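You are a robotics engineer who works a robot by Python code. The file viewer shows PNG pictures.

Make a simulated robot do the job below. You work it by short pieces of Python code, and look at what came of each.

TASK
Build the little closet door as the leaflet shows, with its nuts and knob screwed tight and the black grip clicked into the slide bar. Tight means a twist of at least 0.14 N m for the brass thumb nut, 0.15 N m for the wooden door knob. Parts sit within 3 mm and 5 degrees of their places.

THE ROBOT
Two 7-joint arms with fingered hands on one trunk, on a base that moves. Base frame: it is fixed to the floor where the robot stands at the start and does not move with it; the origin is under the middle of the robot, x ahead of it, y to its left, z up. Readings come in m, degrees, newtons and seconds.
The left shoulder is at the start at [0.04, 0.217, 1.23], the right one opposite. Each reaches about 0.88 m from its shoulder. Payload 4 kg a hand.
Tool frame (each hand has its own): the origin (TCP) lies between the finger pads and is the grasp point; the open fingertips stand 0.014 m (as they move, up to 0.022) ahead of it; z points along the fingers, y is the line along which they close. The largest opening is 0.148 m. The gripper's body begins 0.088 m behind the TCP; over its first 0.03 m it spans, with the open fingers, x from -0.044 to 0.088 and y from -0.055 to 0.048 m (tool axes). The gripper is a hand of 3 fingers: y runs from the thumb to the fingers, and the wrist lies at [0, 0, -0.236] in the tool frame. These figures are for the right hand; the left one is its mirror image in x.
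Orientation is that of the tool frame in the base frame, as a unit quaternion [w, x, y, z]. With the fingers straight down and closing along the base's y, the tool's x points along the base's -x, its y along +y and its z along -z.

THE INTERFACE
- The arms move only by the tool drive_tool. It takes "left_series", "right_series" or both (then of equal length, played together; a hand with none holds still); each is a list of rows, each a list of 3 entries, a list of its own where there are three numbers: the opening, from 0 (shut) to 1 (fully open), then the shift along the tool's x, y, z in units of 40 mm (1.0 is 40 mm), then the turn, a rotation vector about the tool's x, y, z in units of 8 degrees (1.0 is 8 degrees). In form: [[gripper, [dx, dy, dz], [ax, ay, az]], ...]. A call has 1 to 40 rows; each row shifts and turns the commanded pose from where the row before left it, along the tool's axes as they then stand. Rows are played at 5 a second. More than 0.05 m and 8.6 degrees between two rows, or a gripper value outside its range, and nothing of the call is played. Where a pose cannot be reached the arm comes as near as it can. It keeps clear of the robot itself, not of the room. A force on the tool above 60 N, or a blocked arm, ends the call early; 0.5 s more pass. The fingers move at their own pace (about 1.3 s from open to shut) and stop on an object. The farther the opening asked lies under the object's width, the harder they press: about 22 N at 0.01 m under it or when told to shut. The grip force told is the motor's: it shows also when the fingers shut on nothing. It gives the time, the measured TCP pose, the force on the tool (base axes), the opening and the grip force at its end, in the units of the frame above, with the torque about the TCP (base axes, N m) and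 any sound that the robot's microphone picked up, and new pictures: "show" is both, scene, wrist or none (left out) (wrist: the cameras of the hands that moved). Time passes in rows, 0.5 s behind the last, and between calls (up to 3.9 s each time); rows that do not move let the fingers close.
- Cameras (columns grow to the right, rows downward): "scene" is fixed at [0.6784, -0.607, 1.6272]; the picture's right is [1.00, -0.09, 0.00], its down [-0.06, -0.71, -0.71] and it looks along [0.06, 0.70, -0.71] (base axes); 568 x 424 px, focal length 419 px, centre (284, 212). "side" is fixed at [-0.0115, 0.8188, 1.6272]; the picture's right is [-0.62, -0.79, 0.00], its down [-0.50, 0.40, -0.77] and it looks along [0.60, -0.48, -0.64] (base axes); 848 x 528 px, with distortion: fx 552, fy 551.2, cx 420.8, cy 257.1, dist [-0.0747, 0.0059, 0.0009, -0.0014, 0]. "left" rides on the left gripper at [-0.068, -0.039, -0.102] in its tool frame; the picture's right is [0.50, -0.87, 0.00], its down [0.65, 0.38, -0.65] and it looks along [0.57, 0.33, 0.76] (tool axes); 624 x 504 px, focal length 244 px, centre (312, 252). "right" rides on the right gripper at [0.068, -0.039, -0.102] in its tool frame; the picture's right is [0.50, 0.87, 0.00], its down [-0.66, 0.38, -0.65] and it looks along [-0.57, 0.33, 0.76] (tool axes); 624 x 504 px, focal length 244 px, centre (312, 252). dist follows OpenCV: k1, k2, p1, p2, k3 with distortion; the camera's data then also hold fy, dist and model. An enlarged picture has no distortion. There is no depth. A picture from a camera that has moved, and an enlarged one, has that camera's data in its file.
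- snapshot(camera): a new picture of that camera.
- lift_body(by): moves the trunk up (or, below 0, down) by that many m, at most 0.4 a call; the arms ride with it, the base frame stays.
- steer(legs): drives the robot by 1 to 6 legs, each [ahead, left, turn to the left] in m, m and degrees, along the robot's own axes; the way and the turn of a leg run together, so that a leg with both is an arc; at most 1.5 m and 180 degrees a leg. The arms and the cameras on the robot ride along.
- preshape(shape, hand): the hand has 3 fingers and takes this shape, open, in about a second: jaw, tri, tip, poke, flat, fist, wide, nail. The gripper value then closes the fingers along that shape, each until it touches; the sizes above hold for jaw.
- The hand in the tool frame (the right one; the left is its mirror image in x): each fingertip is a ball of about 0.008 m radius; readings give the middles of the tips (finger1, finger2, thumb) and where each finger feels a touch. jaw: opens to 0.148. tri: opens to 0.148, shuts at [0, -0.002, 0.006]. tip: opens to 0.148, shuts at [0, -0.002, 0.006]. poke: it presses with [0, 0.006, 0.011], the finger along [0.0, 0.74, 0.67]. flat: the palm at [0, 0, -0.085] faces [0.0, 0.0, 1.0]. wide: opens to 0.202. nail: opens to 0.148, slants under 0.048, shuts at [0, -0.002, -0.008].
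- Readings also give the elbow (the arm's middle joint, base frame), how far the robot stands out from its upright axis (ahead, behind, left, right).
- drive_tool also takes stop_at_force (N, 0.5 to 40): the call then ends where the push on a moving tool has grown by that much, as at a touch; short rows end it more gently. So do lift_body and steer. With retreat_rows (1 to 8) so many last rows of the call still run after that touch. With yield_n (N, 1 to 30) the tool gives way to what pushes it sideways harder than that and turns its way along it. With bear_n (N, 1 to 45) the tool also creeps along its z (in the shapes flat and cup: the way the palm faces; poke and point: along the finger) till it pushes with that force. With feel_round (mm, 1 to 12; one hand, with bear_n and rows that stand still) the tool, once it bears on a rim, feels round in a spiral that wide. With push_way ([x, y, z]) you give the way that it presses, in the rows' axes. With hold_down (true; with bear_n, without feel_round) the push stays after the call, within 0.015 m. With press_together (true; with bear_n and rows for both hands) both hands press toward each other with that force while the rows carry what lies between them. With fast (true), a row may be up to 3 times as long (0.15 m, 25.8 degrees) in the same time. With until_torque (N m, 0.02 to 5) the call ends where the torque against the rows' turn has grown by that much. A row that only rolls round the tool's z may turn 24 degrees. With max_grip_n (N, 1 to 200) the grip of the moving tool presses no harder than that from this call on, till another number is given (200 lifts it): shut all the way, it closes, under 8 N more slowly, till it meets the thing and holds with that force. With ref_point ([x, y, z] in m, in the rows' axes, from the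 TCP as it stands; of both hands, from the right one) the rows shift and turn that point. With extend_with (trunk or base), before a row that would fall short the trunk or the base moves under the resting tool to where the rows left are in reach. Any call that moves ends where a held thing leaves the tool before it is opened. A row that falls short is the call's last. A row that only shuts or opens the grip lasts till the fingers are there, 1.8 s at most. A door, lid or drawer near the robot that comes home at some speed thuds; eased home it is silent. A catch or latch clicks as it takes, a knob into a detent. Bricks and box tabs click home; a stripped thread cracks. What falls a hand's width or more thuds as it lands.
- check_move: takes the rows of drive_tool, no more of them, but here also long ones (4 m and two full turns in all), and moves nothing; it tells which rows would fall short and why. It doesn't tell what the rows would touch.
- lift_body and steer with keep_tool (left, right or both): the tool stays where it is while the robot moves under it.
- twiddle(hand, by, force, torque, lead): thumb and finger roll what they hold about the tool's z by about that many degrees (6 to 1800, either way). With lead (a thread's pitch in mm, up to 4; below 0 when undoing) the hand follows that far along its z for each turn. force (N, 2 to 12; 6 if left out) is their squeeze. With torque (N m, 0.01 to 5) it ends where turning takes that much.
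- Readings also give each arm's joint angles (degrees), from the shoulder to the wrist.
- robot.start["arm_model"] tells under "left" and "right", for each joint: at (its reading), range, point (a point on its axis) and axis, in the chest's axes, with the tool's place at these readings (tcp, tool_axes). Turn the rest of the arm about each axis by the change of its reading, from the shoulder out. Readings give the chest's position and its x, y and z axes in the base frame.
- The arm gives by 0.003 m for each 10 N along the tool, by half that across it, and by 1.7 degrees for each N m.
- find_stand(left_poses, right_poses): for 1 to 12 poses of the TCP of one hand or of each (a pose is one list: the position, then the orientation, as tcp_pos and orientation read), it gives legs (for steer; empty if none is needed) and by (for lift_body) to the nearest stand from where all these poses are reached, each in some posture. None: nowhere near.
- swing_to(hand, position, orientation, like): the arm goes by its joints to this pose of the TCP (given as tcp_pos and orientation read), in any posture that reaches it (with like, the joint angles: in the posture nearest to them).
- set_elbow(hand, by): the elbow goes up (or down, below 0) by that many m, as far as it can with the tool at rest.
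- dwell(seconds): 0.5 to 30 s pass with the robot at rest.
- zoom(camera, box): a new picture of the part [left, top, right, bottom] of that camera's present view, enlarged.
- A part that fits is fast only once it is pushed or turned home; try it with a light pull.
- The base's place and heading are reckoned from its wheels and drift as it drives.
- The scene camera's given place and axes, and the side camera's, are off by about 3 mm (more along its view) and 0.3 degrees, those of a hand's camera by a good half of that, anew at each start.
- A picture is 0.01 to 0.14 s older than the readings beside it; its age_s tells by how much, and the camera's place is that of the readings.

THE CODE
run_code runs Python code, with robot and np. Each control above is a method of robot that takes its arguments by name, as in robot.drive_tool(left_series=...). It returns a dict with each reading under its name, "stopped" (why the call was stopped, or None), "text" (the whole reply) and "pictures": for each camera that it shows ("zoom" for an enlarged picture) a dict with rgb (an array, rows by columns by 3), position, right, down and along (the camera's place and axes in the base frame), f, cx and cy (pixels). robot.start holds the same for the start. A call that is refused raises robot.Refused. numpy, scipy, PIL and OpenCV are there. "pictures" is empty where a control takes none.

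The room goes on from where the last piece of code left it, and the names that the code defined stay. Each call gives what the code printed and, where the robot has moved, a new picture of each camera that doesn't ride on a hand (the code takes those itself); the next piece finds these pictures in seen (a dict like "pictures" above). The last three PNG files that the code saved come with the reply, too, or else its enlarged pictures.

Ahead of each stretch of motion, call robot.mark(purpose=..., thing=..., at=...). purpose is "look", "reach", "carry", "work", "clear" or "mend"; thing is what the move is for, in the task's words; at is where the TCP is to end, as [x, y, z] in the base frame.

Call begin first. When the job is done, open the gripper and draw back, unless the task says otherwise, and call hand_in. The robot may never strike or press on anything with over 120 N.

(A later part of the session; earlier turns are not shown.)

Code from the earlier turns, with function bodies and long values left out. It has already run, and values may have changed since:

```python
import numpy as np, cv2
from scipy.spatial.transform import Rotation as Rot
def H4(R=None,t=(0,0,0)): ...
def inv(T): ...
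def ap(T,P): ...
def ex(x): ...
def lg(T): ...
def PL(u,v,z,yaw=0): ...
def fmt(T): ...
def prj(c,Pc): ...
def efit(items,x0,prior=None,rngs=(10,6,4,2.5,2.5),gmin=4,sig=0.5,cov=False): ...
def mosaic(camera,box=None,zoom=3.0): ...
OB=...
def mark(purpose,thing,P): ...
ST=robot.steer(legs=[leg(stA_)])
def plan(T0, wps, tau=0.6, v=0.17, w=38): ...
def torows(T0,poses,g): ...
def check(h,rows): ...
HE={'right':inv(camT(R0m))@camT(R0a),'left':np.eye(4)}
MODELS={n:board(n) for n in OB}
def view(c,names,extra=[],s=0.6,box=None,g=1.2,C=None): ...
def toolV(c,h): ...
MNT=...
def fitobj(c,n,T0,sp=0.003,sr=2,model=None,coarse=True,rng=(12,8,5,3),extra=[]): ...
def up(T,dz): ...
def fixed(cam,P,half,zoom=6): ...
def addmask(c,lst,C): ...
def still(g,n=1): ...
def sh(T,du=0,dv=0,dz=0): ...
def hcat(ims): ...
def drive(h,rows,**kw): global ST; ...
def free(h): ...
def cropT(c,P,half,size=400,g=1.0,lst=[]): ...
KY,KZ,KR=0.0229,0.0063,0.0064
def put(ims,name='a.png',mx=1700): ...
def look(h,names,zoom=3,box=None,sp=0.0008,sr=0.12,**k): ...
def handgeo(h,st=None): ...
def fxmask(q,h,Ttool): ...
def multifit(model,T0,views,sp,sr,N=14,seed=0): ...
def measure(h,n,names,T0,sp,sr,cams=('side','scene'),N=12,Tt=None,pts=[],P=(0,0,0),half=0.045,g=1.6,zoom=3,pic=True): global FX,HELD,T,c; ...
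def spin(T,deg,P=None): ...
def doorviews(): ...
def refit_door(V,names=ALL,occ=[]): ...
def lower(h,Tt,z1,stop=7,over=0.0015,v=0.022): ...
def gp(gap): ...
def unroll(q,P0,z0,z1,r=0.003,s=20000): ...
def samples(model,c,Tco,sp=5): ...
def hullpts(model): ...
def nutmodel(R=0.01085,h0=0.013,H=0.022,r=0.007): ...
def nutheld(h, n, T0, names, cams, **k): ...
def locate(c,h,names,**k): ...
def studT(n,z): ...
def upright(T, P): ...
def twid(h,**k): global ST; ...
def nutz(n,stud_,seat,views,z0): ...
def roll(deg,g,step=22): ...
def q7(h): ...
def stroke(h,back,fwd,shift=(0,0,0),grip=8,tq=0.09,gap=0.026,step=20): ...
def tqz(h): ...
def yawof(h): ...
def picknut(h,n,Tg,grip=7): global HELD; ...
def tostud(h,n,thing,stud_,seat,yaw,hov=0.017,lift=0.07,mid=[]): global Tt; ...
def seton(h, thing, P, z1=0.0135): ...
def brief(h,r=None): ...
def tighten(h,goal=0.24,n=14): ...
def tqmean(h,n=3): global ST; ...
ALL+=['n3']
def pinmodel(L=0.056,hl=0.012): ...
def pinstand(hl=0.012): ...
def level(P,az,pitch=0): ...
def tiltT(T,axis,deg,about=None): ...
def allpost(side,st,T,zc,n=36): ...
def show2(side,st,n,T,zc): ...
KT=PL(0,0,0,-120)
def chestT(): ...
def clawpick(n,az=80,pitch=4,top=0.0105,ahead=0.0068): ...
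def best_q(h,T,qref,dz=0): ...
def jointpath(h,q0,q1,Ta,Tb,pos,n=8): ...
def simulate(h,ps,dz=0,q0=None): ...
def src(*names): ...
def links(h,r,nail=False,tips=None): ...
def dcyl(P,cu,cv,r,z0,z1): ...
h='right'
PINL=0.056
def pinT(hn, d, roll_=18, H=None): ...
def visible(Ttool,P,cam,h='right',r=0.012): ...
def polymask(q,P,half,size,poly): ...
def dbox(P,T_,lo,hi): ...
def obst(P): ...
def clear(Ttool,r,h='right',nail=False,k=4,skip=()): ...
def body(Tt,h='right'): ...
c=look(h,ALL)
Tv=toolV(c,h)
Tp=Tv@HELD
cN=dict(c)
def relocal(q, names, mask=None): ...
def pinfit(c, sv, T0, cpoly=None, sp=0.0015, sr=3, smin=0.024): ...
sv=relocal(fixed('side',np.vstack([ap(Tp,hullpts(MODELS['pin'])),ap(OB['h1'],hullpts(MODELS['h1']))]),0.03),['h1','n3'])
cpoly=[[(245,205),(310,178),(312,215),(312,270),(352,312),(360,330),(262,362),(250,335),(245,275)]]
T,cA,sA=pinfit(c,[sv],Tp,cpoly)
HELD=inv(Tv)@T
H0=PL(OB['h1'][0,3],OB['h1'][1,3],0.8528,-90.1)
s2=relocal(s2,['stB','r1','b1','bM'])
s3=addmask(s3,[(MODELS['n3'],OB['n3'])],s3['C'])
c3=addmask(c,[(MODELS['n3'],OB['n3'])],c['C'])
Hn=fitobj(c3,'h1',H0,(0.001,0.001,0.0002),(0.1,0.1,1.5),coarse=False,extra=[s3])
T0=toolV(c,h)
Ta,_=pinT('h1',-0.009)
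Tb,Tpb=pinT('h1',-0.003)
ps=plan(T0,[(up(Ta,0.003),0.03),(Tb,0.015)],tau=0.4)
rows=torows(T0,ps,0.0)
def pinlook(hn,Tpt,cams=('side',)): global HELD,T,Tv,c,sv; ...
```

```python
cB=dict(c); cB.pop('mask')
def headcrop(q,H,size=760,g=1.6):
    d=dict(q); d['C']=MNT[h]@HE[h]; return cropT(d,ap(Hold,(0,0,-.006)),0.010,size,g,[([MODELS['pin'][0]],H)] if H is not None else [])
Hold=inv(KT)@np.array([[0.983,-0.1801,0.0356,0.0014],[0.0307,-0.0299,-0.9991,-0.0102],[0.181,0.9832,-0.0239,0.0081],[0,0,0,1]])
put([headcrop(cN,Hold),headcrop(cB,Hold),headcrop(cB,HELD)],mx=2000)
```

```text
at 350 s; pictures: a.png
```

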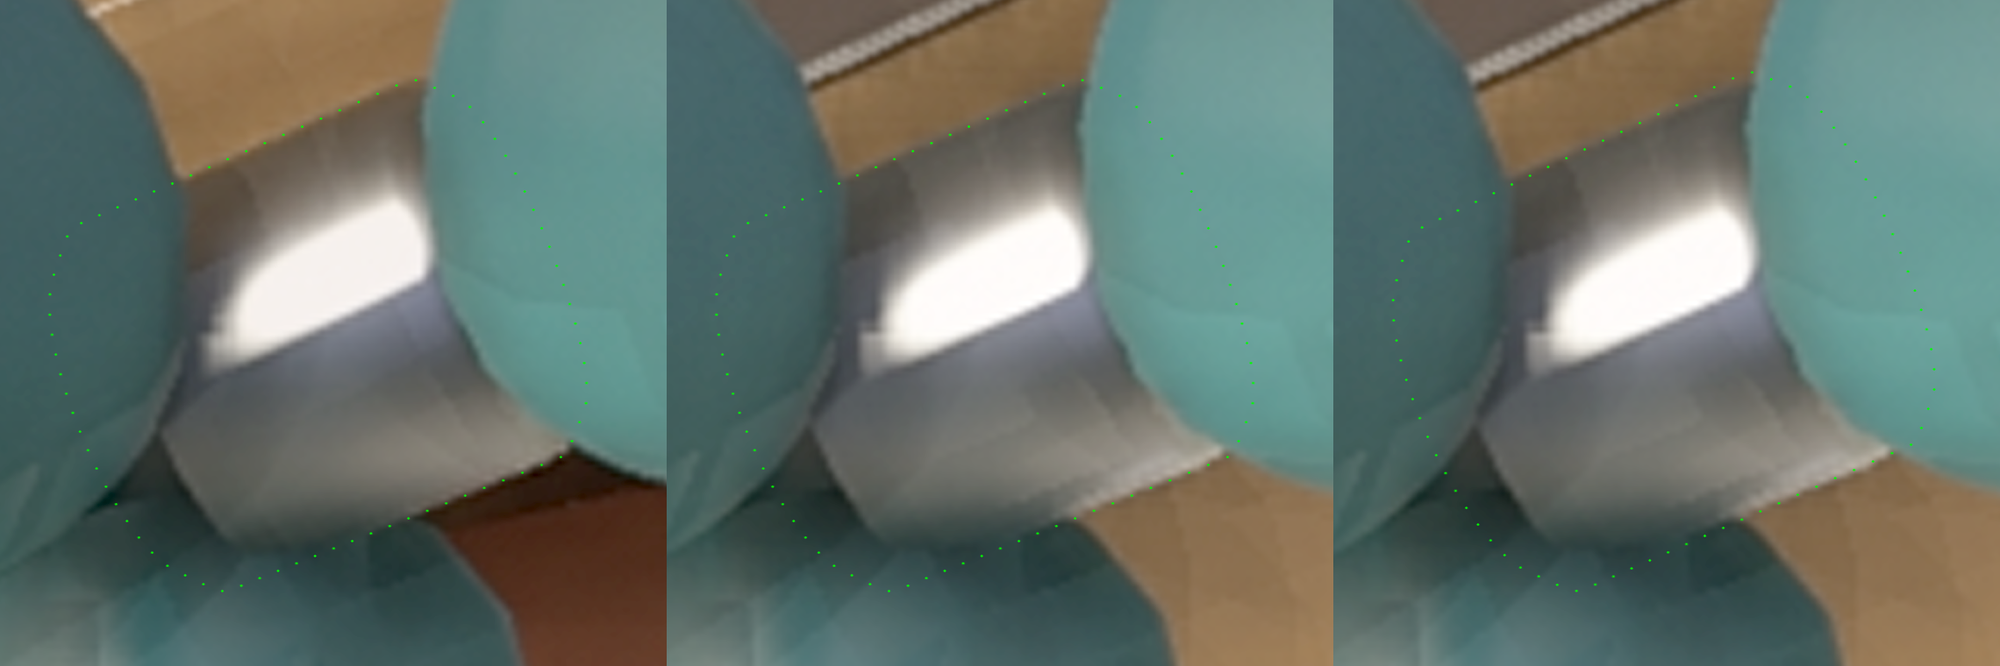

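```python
Hnew=HELD.copy(); HELD=Hold@ex(0.25*lg(inv(Hold)@Hnew)); HELD[:3,:3]=Rot.from_matrix(HELD[:3,:3]).as_matrix()
free(h); T0=toolV(c,h)
for z in (-PINL,0): print('off',np.round((ap(T0@HELD,(0,0,z))-ap(Tpb,(0,0,z)))*1000,2))
Ta,_=pinT('h1',-0.001); Tb,Tpb=pinT('h1',0.006); Tc,Tpc=pinT('h1',0.026)
ps=plan(T0,[(Ta,0.006),(Tb,0.008),(Tc,0.02)],tau=0.2); rows=torows(T0,ps,0.0); check(h,rows)
mark('work','hinge pin',Tc[:3,3]); drive(h,rows,stop_at_force=4); print(ST[h+'_fingertips'])
c=look(h,ALL); Tv=toolV(c,h); print('tool rel',fmt(inv(Tc)@Tv)); Tp=Tv@HELD
sv=fixed('side',np.vstack([ap(OB['h1'],hullpts(MODELS['h1'])),ap(Tp,hullpts(MODELS['pin']))]),0.04); cB=dict(c); cB.pop('mask')
put([cropT(sv,ap(Tp,(0,0,-.035)),0.04,600,1.7,[(MODELS['pin'],Tp)]),headcrop(cB,HELD,600)])
```

```text
off [-0.1  -0.48  0.49]
off [ 0.45 -0.48  0.42]
check: every row is in reach
right fingertips at the last pose, as now bent (base frame): [[0.743, 0.266, 0.863], [0.728, 0.283, 0.867], [0.743, 0.289, 0.86]]
r t=352 stopped in row 7 (right hand): the force on the tool changed by as muc | TCP [130.1  29.6 865.7] yaw -147.7 z [-0.31  0.02] | F [ 0.4 -2.4  0. ] M [-0.01  0.01  0.02] | gap 0.0058 gf 7.2 | q [89, 45, -86, 75, -115, 120, 0]
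    right_touch: [[0.0102, 0.0054, 0.0072], [-0.0029, 0.0061, 0.0069], [0.0003, -0.0041, 0.0071]]
[[0.0151, 0.0084, 0.0065], [-0.0071, 0.005, 0.0066], [0.0, -0.0087, 0.006]]
locate: cam shift [-0.56 -1.78  0.52] rot [ 0.03 -0.13  0.02] n 977 inl 0.62 med 0.69 sd [0.06 0.05 0.04] [0.015 0.013 0.008]
tool rel [21.98 13.05 0.35]mm yaw -0.03 ry -0.00 rx -0.01
at 352 s; pictures: scene, side, a.png
```

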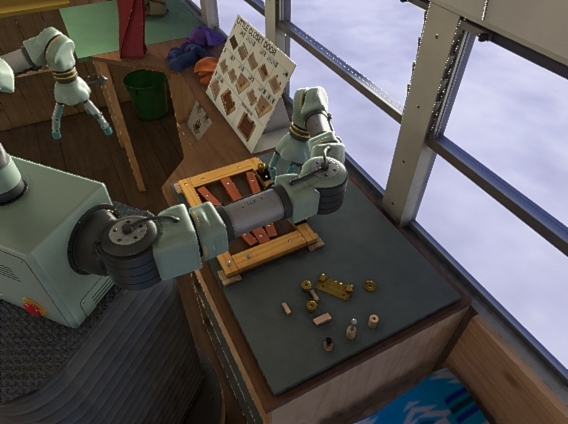

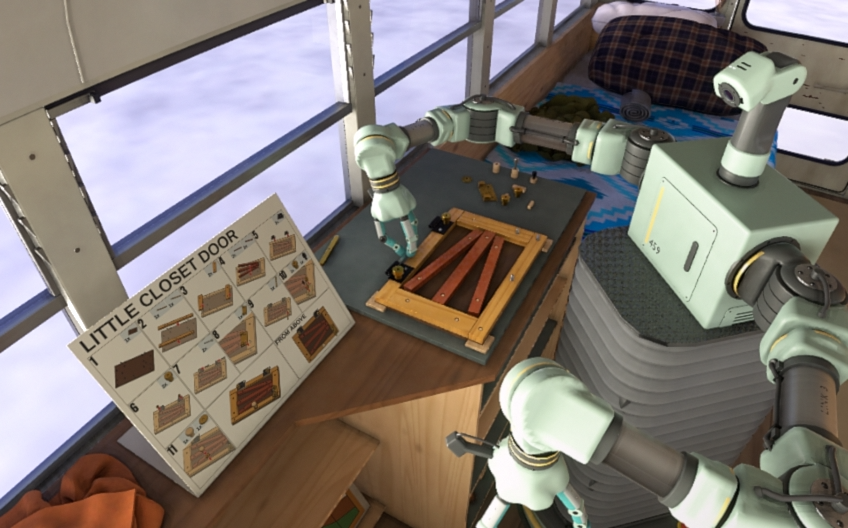

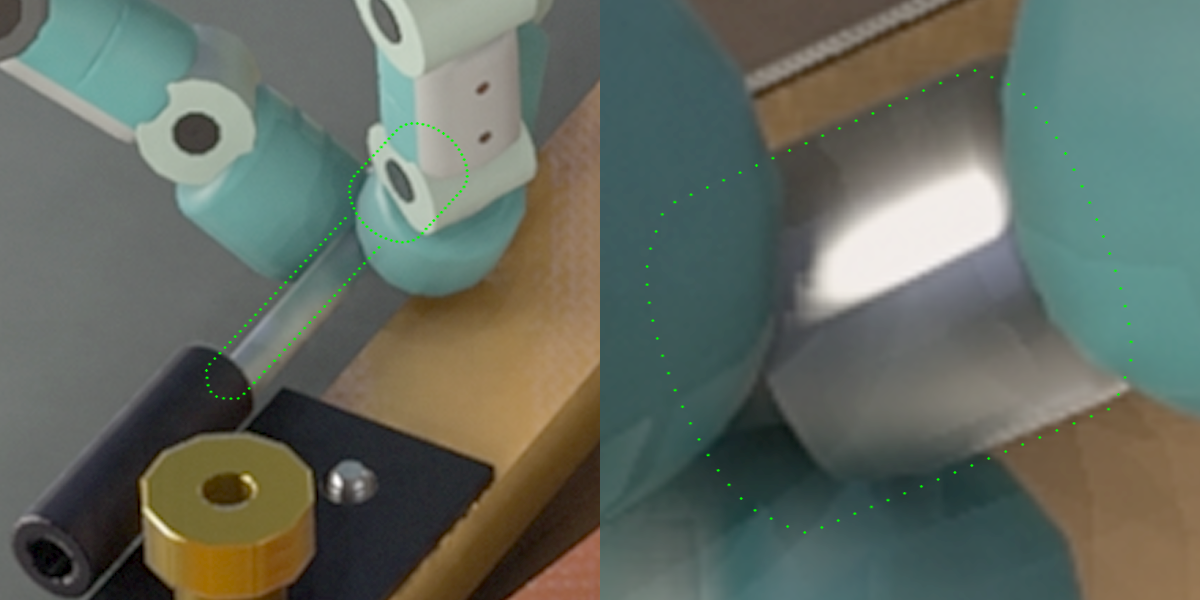

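```python
def zoomhand(h,P,half,C,zoom=6):
    Pc=ap(inv(C),np.atleast_2d(P)); uv=Pc[:,:2]/Pc[:,2:]*244.1+[312,252]; hh=half*244.1/Pc[:,2].min()
    q=mosaic(h,[*(uv.min(0)-hh),*(uv.max(0)+hh)],zoom); q['C']=C; return q
cz=zoomhand(h,ap(Tp,(0,0,-.006)),0.014,c['C'])
s2=fixed('side',np.vstack([ap(OB['h1'],hullpts(MODELS['h1'])),ap(Tp,hullpts(MODELS['pin'])),[[0.09,0.165,0.85],[0.09,0.02,0.85]]]),0.03)
m=addmask(fxmask(dict(s2),h,Tv),[(MODELS['h1'],OB['h1']),(MODELS['n3'],OB['n3']),(MODELS['pin'],Tp)],s2['C']); s2['C']=relocal(m,['stB','r1','b1','bM'])['C']
sc=fixed('scene',ap(OB['h1'],(0.03,KY,KZ)),0.05)
E=ap(OB['h1'],(0.02,KY,KZ)); Tid=pinT('h1',0.0)[1]
put([cropT(s2,E+[0,-.008,0],0.02,560,1.9,[(MODELS['pin'],Tid),([MODELS['h1'][-1]],OB['h1'])]),cropT(sc,E,0.03,560,1.9,[([MODELS['h1'][-1]],OB['h1'])]),cropT(cz,ap(Tp,(0,0,-.006)),0.010,560,1.6,[(MODELS['pin'],Tid)])])
```

```text
relocal mrad [0.62 0.03 0.04] 429 0.95 0.23
at 352 s; pictures: a.png
```

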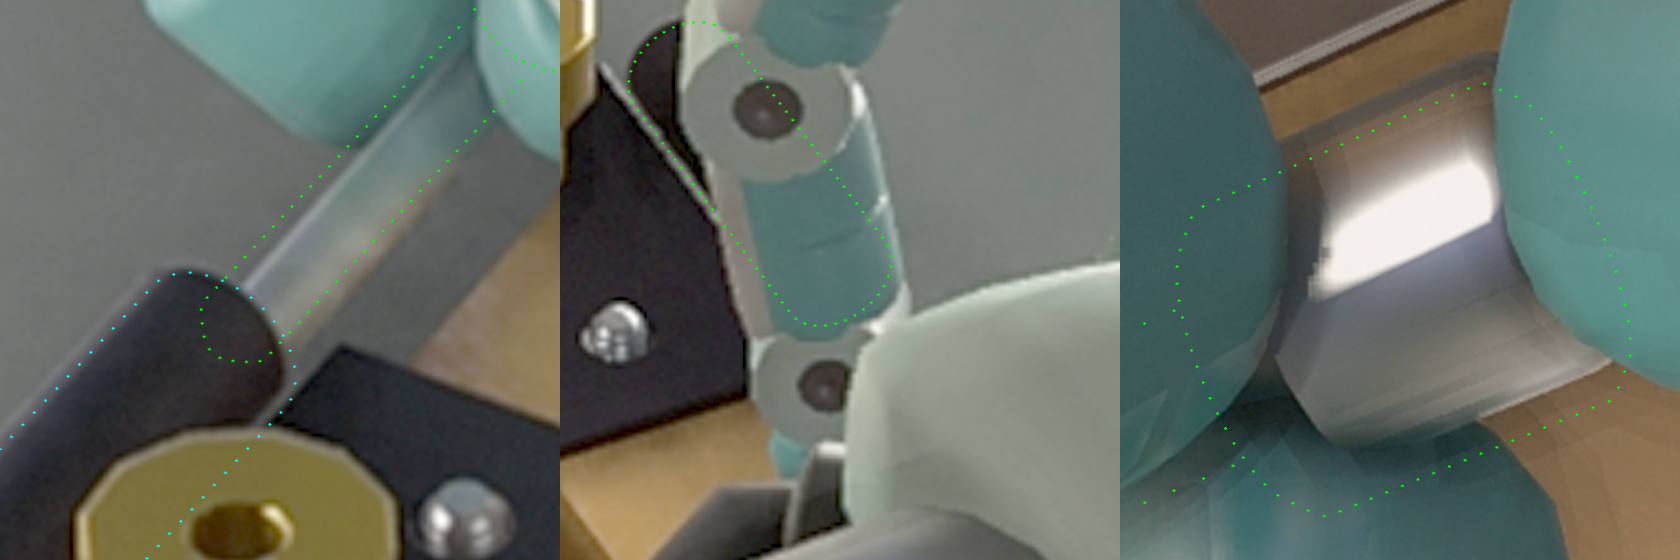

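```python
def roi(q,T_,V,dil,minus=[]):
    m=np.zeros(q['rgb'].shape[:2],np.uint8); cv2.fillConvexPoly(m,cv2.convexHull(prj(q,ap(inv(q['C'])@T_,V)).astype(np.int32)),1)
    d=dict(q); d['mask']=cv2.dilate(m,np.ones((dil,dil),np.uint8))==0
    return addmask(d,minus,q['C']) if minus else d
_a=np.linspace(0,2*np.pi,24); ring=lambda r,z: np.c_[r*np.cos(_a),r*np.sin(_a),np.full(24,z)]
tube=[MODELS['h1'][-1]]
st_=roi(s2,OB['h1'],hullpts(tube),21,[(MODELS['n3'],OB['n3'])])
MODELS['tube']=tube
Tt_=fitobj(st_,'tube',OB['h1'],(0.001,0.001,0.001),(0.01,0.3,0.5),coarse=False)
nside=np.array([0.85,0,0.53]); print('tube mouth shift',np.round((ap(Tt_,(0.02,KY,KZ))-E)*1000,2),'across',(ap(Tt_,(0.02,KY,KZ))-E)@nside*1000)
sA=roi(s2,Tp,np.vstack([ring(.003,-.026),ring(.003,-.043)]),21)
cA=polymask(cz,ap(Tp,(0,0,-.006)),0.010,560,[[(175,115),(365,40),(365,85),(175,160)],[(365,400),(470,355),(485,380),(385,425)]])
T=fitobj(cA,'pin',Tp,(0.0015,0.0015,0.0002),(3,3,0.01),coarse=False,extra=[sA])
for z in (-PINL,-0.03,0): print('off',np.round((ap(T,(0,0,z))-ap(Tid,(0,0,z)))*1000,2))
c2=dict(c); Cn=locate(c2,h,['stB','h2','n4','r2','panel'],sp=0.001,sr=0.15); print('cam vs all-landmark fit',fmt(c2['C']@inv(c['C'])), np.round((ap(c2['C']@inv(c['C']),Tp[:3,3])-Tp[:3,3])*1000,2))
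put([cropT(s2,E+[0,0.0,0],0.03,560,1.9,[(MODELS['pin'],T),(tube,Tt_)]),cropT(cz,ap(Tp,(0,0,-.006)),0.010,560,1.6,[(MODELS['pin'],T)]),cropT(c,ap(OB['h2'],(0,.01,0)),0.04,560,1.8,[(MODELS['h2'],OB['h2']),(MODELS['stB'],OB['stB']),(MODELS['n4'],OB['n4'])])])
```

```text
tube [105.06 94.43 852.56]mm yaw -90.67 ry 0.05 rx -0.00 n 51 inl 0.82 med 0.39 sd [0.64 0.42 0.65] [0.01 0.27 0.32]
tube mouth shift [ 0.04  0.15 -0.26] across -0.09983121571832093
pin [127.33 18.50 857.73]mm yaw -179.88 ry -7.50 rx -89.88 n 54 inl 0.89 med 0.17 sd [0.22 0.23 0.14] [0.7  0.68 0.01]
off [-0.49  0.49 -1.49]
off [-0.23  0.49 -1.43]
off [ 0.08  0.49 -1.37]
locate: cam shift [-0.88 -1.85  0.1 ] rot [-0.07 -0.11  0.02] n 391 inl 0.72 med 0.54 sd [0.14 0.13 0.16] [0.041 0.019 0.034]
cam vs all-landmark fit [-0.65 -1.69 -0.35]mm yaw -0.00 ry 0.02 rx -0.10 [-0.35 -0.22 -0.43]
at 352 s; pictures: a.png
```

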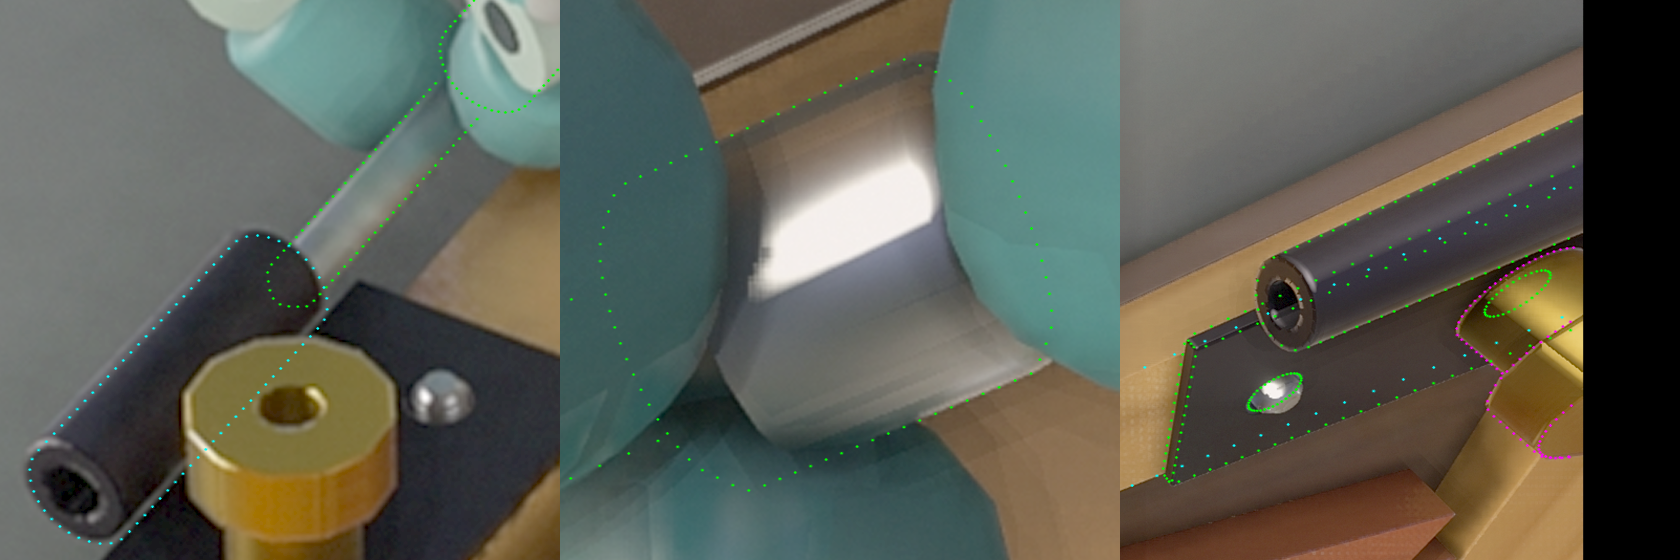

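```python
free(h); T0=toolV(c,h)
A=sh(T0,0.0002,-0.002,0.0005); B=sh(T0,0.0006,-0.002,0.0016); dirv=-OB['h1'][:3,0]
C1_=PL(*(dirv*0.008))@B; C2_=PL(*(dirv*0.0275))@B
mark('mend','hinge pin',B[:3,3]); drive(h,torows(T0,[A,B,B],0.0))
c=look(h,ALL); print('at',np.round((toolV(c,h)[:3,3]-B[:3,3])*1000,2))
T0=toolV(c,h); Tp=T0@inv(Tv)@T
s2b=fixed('side',E,0.05); s2b['C']=s2['C']
put([cropT(s2b,E+[0,-.008,0],0.02,560,1.9,[(MODELS['pin'],Tid),(tube,OB['h1'])]),cropT(zoomhand(h,ap(Tp,(0,0,-.006)),0.014,c['C']),ap(Tp,(0,0,-.006)),0.010,560,1.6,[(MODELS['pin'],pinT('h1',-0.0015)[1])])])
```

```text
r t=353  | TCP [131.   27.6 868.4] yaw -147.7 z [-0.31  0.03] | F [-0.1 -0.7  0. ] M [0.02 0.02 0.  ] | gap 0.0058 gf 6.6 | q [90, 45, -86, 75, -115, 121, 0]
    right_touch: [[0.0094, 0.0055, 0.0076], [-0.0025, 0.0048, 0.0067], [0.0019, -0.0042, 0.0074]]
locate: cam shift [ 0.5  -0.79  0.04] rot [-0.02 -0.06  0.  ] n 977 inl 0.68 med 0.62 sd [0.06 0.05 0.04] [0.015 0.013 0.009]
at [0.28 0.21 0.95]
at 353 s; pictures: scene, side, a.png
```

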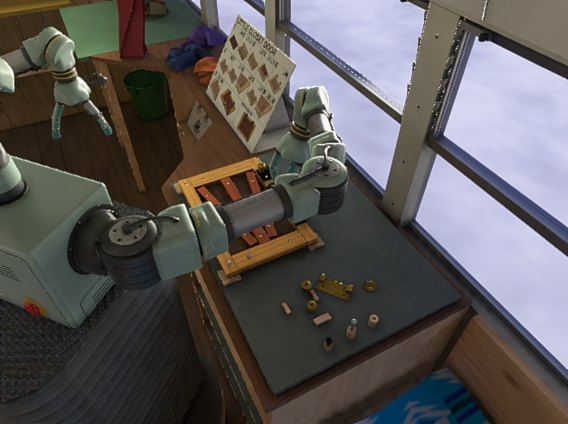

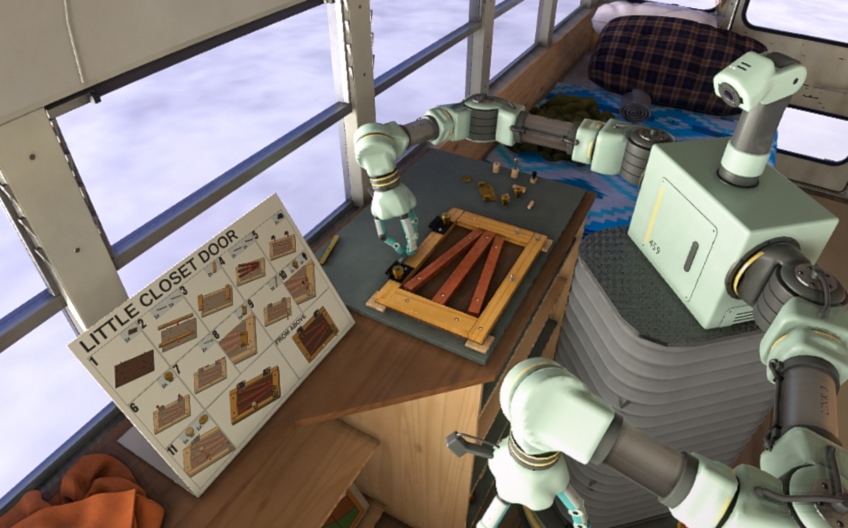

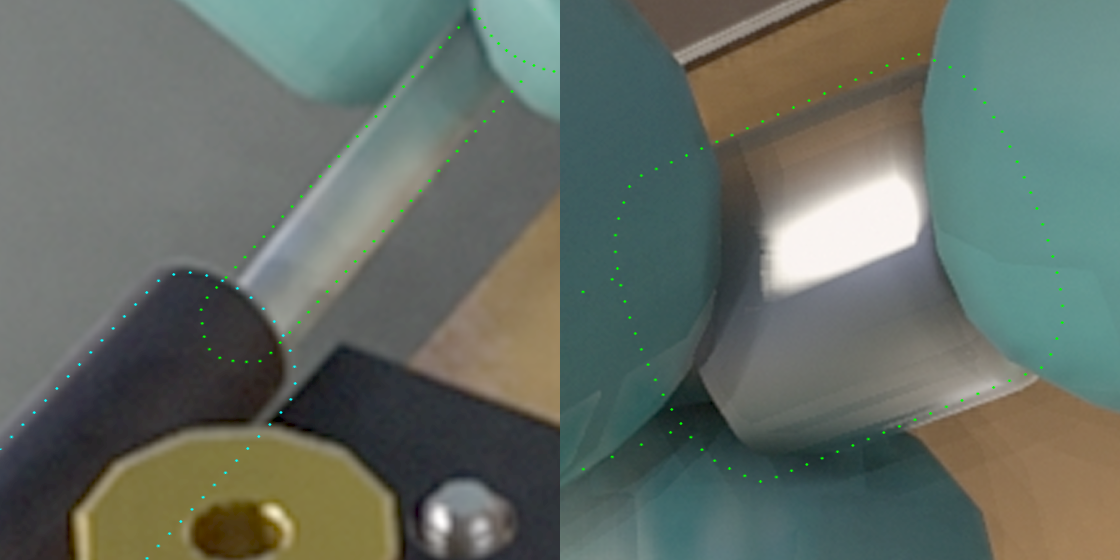

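```python
def edgeline(q,T_,z0,z1,r,sgn,win,n=14):
    # offsets (m) of the real silhouette edge from the model's, along the pin
    C=inv(q['C'])@T_; g=cv2.GaussianBlur(q['rgb'].astype(np.float32),(0,0),1.2); out=[]
    zs=np.linspace(z0,z1,n); ts=np.linspace(-win,win,121)
    for z in zs:
        P=ap(C,(0,0,z)); nrm=np.cross(C[:3,2],P); nrm/=np.linalg.norm(nrm)
        uv=prj(q,P+np.outer(sgn*r+ts,nrm))-0.5
        out.append(cv2.remap(g,uv[:,0][None].astype(np.float32),uv[:,1][None].astype(np.float32),cv2.INTER_LINEAR)[0])
    return zs,ts,np.array(out)
def unwarp(q,T_,z0,z1,w,ppm=30,g=1.7):
    C=inv(q['C'])@T_; zs=np.linspace(z0,z1,int(abs(z1-z0)*1000*ppm)); ts=np.linspace(-w,w,int(2*w*1000*ppm)+1)
    P=ap(C,np.c_[0*zs,0*zs,zs]); nrm=np.cross(C[:3,2],P[0]); nrm/=np.linalg.norm(nrm)
    Q=(P[None]+ts[:,None,None]*nrm).reshape(-1,3); uv=(prj(q,Q)-0.5).reshape(len(ts),len(zs),2).astype(np.float32)
    im=cv2.remap(q['rgb'],uv[...,0],uv[...,1],cv2.INTER_CUBIC); im=(255*(im/255.)**(1/g)).astype(np.uint8)
    return im,q['C'][:3,:3]@nrm
def ruled(q,T_,z0,z1,w,rs,ppm=30,g=1.7):
    im,nrm=unwarp(q,T_,z0,z1,w,ppm,g); im=im.copy()
    for r in rs:
        for s in (-1,1): im[int(round((w+s*r)*1000*ppm)),::8]=(0,255,0)
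    print('down in the picture is',np.round(nrm,2)); return im
def vcat(ims):
    W=max(i.shape[1] for i in ims); return np.vstack([np.pad(i,((0,6),(0,W-i.shape[1]),(0,0))) for i in ims])
Tid=pinT('h1',0.0)[1]
czb=zoomhand(h,ap(Tp,(0,0,-.006)),0.014,c['C'])
ST=robot.dwell(seconds=1.0); brief(h); print(ST[h+'_fingertips'])
s2c=fixed('side',E,0.05); s2c['C']=s2['C']; czc=zoomhand(h,ap(Tp,(0,0,-.006)),0.014,c['C'])
put(vcat([hcat([ruled(a,Tid,-0.085,-0.02,0.009,(0.003,0.0064),18),ruled(b,Tid,-0.014,0.003,0.009,(0.006,),18)]) for a,b in ((s2,cz),(s2b,czb),(s2c,czc))]))
```

```text
r t=354  | TCP [130.6  27.8 868. ] yaw -147.6 z [-0.31  0.02] | F [ 0.3 -0.3 -0.7] M [ 0.03 -0.    0.06] | gap 0.0058 gf 6.7 | q [90, 45, -86, 75, -115, 121, 0]
    right_touch: [[0.0098, 0.0062, 0.0066], [-0.0025, 0.0042, 0.0075], [0.0012, -0.0042, 0.0072]]
[[0.0138, 0.0086, 0.0062], [-0.009, 0.005, 0.0063], [0.0, -0.0087, 0.006]]
down in the picture is [ 0.84 -0.01  0.54]
down in the picture is [ 0.64 -0.01 -0.77]
down in the picture is [ 0.84 -0.01  0.54]
down in the picture is [ 0.64 -0.01 -0.76]
down in the picture is [ 0.84 -0.01  0.54]
down in the picture is [ 0.64 -0.01 -0.76]
at 354 s; pictures: scene, side, a.png
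```

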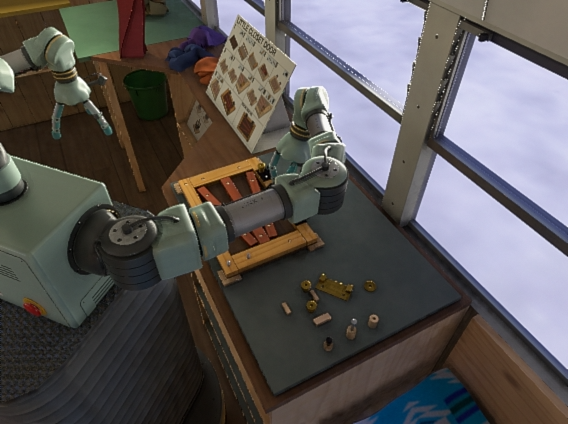

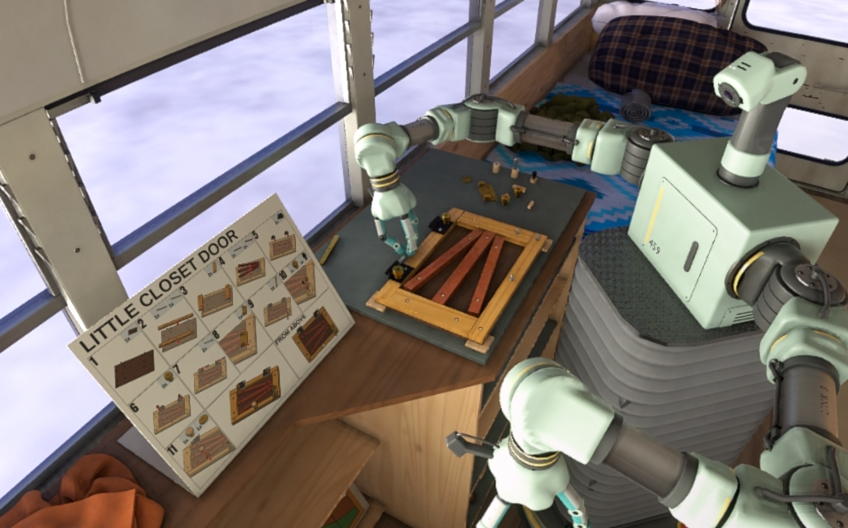

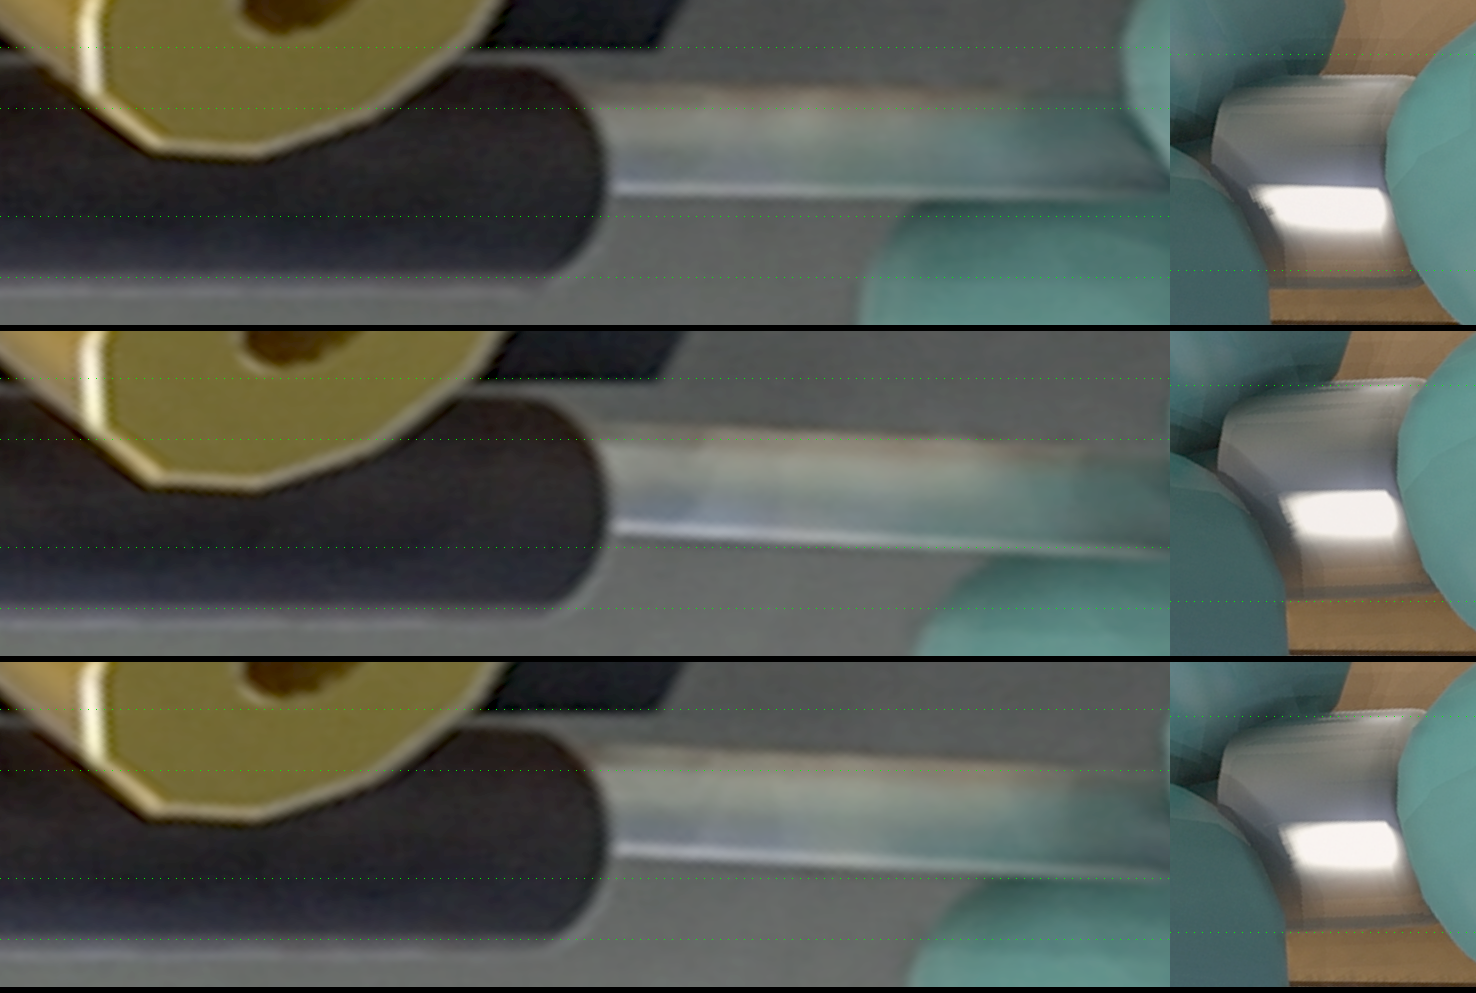

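```python
c=look(h,ALL); Tv=toolV(c,h); czc['C']=c['C']
c3=addmask(c,[(MODELS['n3'],OB['n3'])],c['C'])
Hh=fitobj(c3,'h1',OB['h1'],(0.001,0.001,0.00005),(0.01,0.01,0.3),coarse=False)
cB=dict(c); cB.pop('mask')
put(vcat([hcat([ruled(czc,Tid,-0.012,0.001,0.008,(0.006,0.005,0.007),48),cropT(cB,ap(OB['h1'],(0.015,-0.005,0.003)),0.025,768,2.2,[(MODELS['h1'],OB['h1'])])])]))
```

```text
locate: cam shift [ 0.36 -0.85 -0.01] rot [-0.02 -0.06  0.02] n 972 inl 0.65 med 0.63 sd [0.06 0.05 0.04] [0.015 0.013 0.009]
h1 [104.46 94.65 852.80]mm yaw -90.44 ry 0.00 rx -0.00 n 59 inl 0.76 med 0.49 sd [0.09 0.12 0.05] [0.01 0.01 0.26]
down in the picture is [ 0.65 -0.01 -0.76]
at 354 s; pictures: a.png
```

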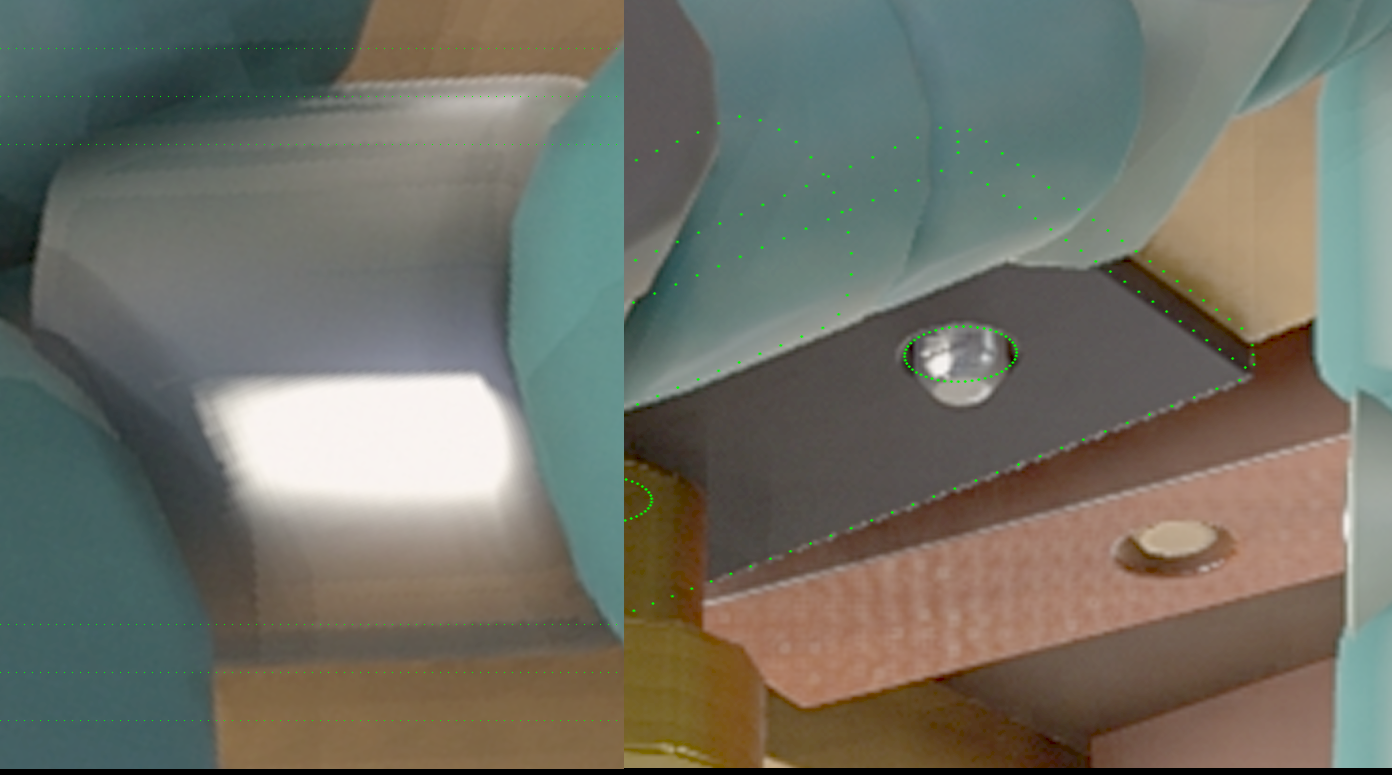

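```python
OB['h1']=sh(OB['h1'],0.0004,0,0.00075); Tid=pinT('h1',0.0)[1]
def fromoff(Tid,head,tip,ax):
    # pin pose from the offsets (u,z) of head and tip, and the axial offset of the head
    Ph=Tid[:3,3]+[head[0],ax,head[1]]; Pt=ap(Tid,(0,0,-PINL))+[tip[0],ax,tip[1]]; z=(Ph-Pt)/np.linalg.norm(Ph-Pt)
    x=Tid[:3,0]-z*(Tid[:3,0]@z); x/=np.linalg.norm(x); return H4(np.stack([x,np.cross(z,x),z],1),Ph)
T=fromoff(Tid,(-0.00005,0.00016),(-0.0004,-0.0034),-0.0002); HELD=inv(Tv)@T; print('in K',np.round((KT@HELD)[:3,2:].T,4).tolist())
free(h); T0=Tv; Tb,Tpb=pinT('h1',-0.0045,18)
print(fmt(inv(T0)@Tb))
ps=plan(T0,[(sh(T0,0,-0.003,0),0.012),(Tb,0.012)],tau=0.2,w=10); mark('mend','hinge pin',Tb[:3,3]); drive(h,torows(T0,ps,0.0)+still(0.0,1))
def pinshow(hn,d):
    global c,Tv,sv,cz
    c=look(h,ALL); Tv=toolV(c,h); Tp=Tv@HELD; Ti=pinT(hn,d)[1]
    print('predicted off: tip',np.round((ap(Tp,(0,0,-PINL))-ap(Ti,(0,0,-PINL)))*1000,2),'head',np.round((Tp[:3,3]-Ti[:3,3])*1000,2))
    sv=fixed('side',ap(OB[hn],(0.03,KY,KZ)),0.06); sv['C']=s2['C']; cz=zoomhand(h,ap(Tp,(0,0,-.006)),0.014,c['C'])
    a=ruled(sv,Ti,-0.085,-0.02,0.009,(0.003,0.006),18); a[::8,int((0.085-PINL)*18000)]=(255,0,0)
    b=ruled(cz,Ti,-0.012,0.001,0.008,(0.006,0.005,0.007),48); b[::8,int(0.012*48000)]=(255,0,0)
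    put(vcat([a,b]))
pinshow('h1',-0.0045)
```

```text
in K [[0.0419, -0.9956, -0.0841], [0.0014, -0.0094, 0.0084]]
[4.10 2.55 -0.53]mm yaw -0.83 ry -3.04 rx 1.88
r t=356  | TCP [130.6  22.7 868. ] yaw -147.4 z [-0.31  0.09] | F [ 0.3 -0.8 -0.2] M [ 0.    0.01 -0.02] | gap 0.0071 gf 7.1 | q [88, 48, -83, 78, -114, 118, 2]
    right_touch: [[0.01, 0.0062, 0.0066], [-0.0032, 0.0054, 0.0071], [0.0004, -0.0048, 0.0074]]
locate: cam shift [-0.28 -0.38  1.23] rot [-0.02 -0.09 -0.05] n 922 inl 0.67 med 0.58 sd [0.06 0.05 0.04] [0.015 0.013 0.009]
predicted off: tip [ 0.41 -0.63  0.01] head [ 0.33 -0.63  0.09]
down in the picture is [ 0.84 -0.01  0.54]
down in the picture is [ 0.64 -0.   -0.77]
at 356 s; pictures: scene, side, a.png
```

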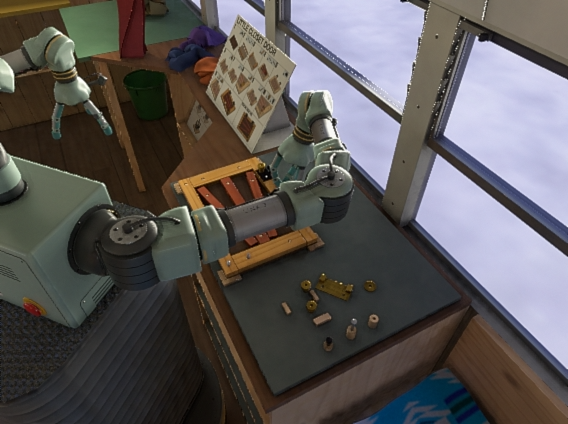

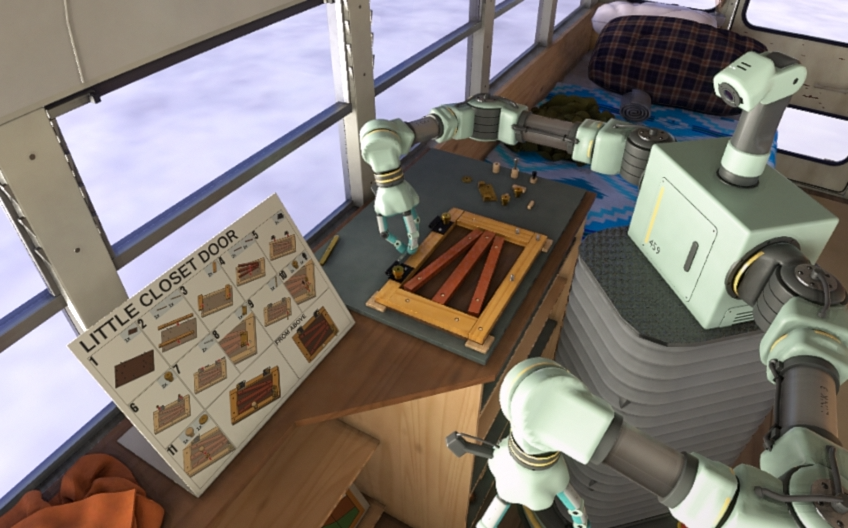

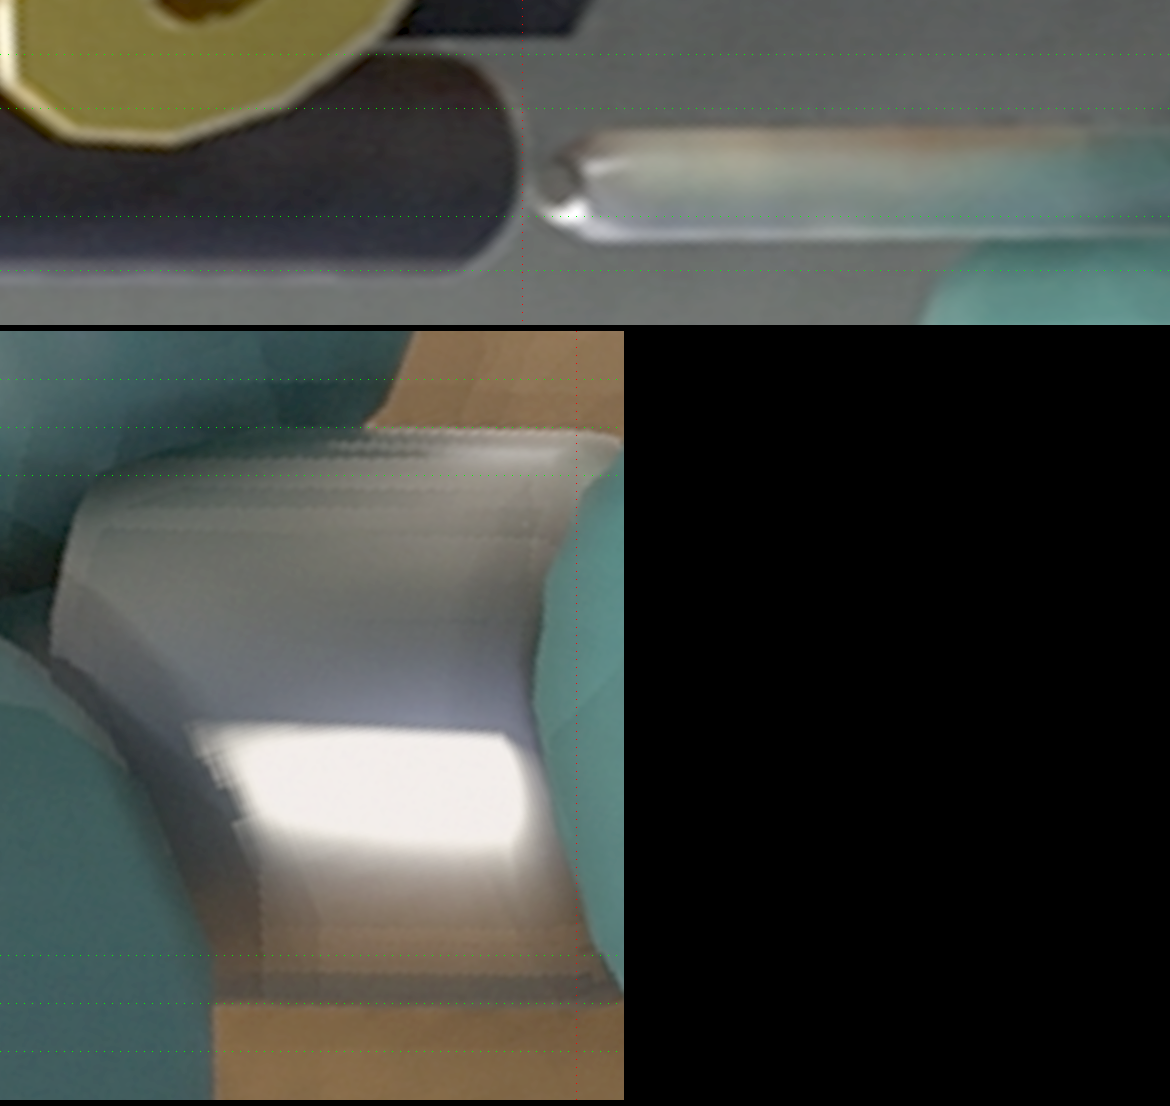

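```python
Ti=pinT('h1',-0.0045)[1]
T=fromoff(Ti,(0.00075,0.0007),(0.0007,0.0013),-0.001); HELD=inv(Tv)@T
free(h); T0=Tv; B=sh(T0,-0.0007,0.004,-0.0012)
mark('work','hinge pin',B[:3,3]); drive(h,torows(T0,plan(T0,[(B,0.008)],tau=0.2),0.0)+still(0.0,1),stop_at_force=3)
pinshow('h1',-0.0015)
```

```text
r t=357  | TCP [131.2  26.3 867.2] yaw -147.4 z [-0.31  0.09] | F [ 0.3 -0.2 -0.3] M [-0.02 -0.01 -0.01] | gap 0.0071 gf 7.5 | q [88, 48, -83, 78, -114, 117, 2]
    right_touch: [[0.0101, 0.0055, 0.0069], [-0.0022, 0.0055, 0.0073], [0.0003, -0.0039, 0.0069]]
locate: cam shift [-0.74 -0.27  1.28] rot [-0.01 -0.09 -0.04] n 921 inl 0.67 med 0.58 sd [0.06 0.05 0.04] [0.015 0.013 0.009]
predicted off: tip [0.1  0.26 0.39] head [ 0.2   0.26 -0.19]
down in the picture is [ 0.84 -0.01  0.54]
down in the picture is [ 0.63 -0.   -0.77]
at 357 s; pictures: scene, side, a.png
```

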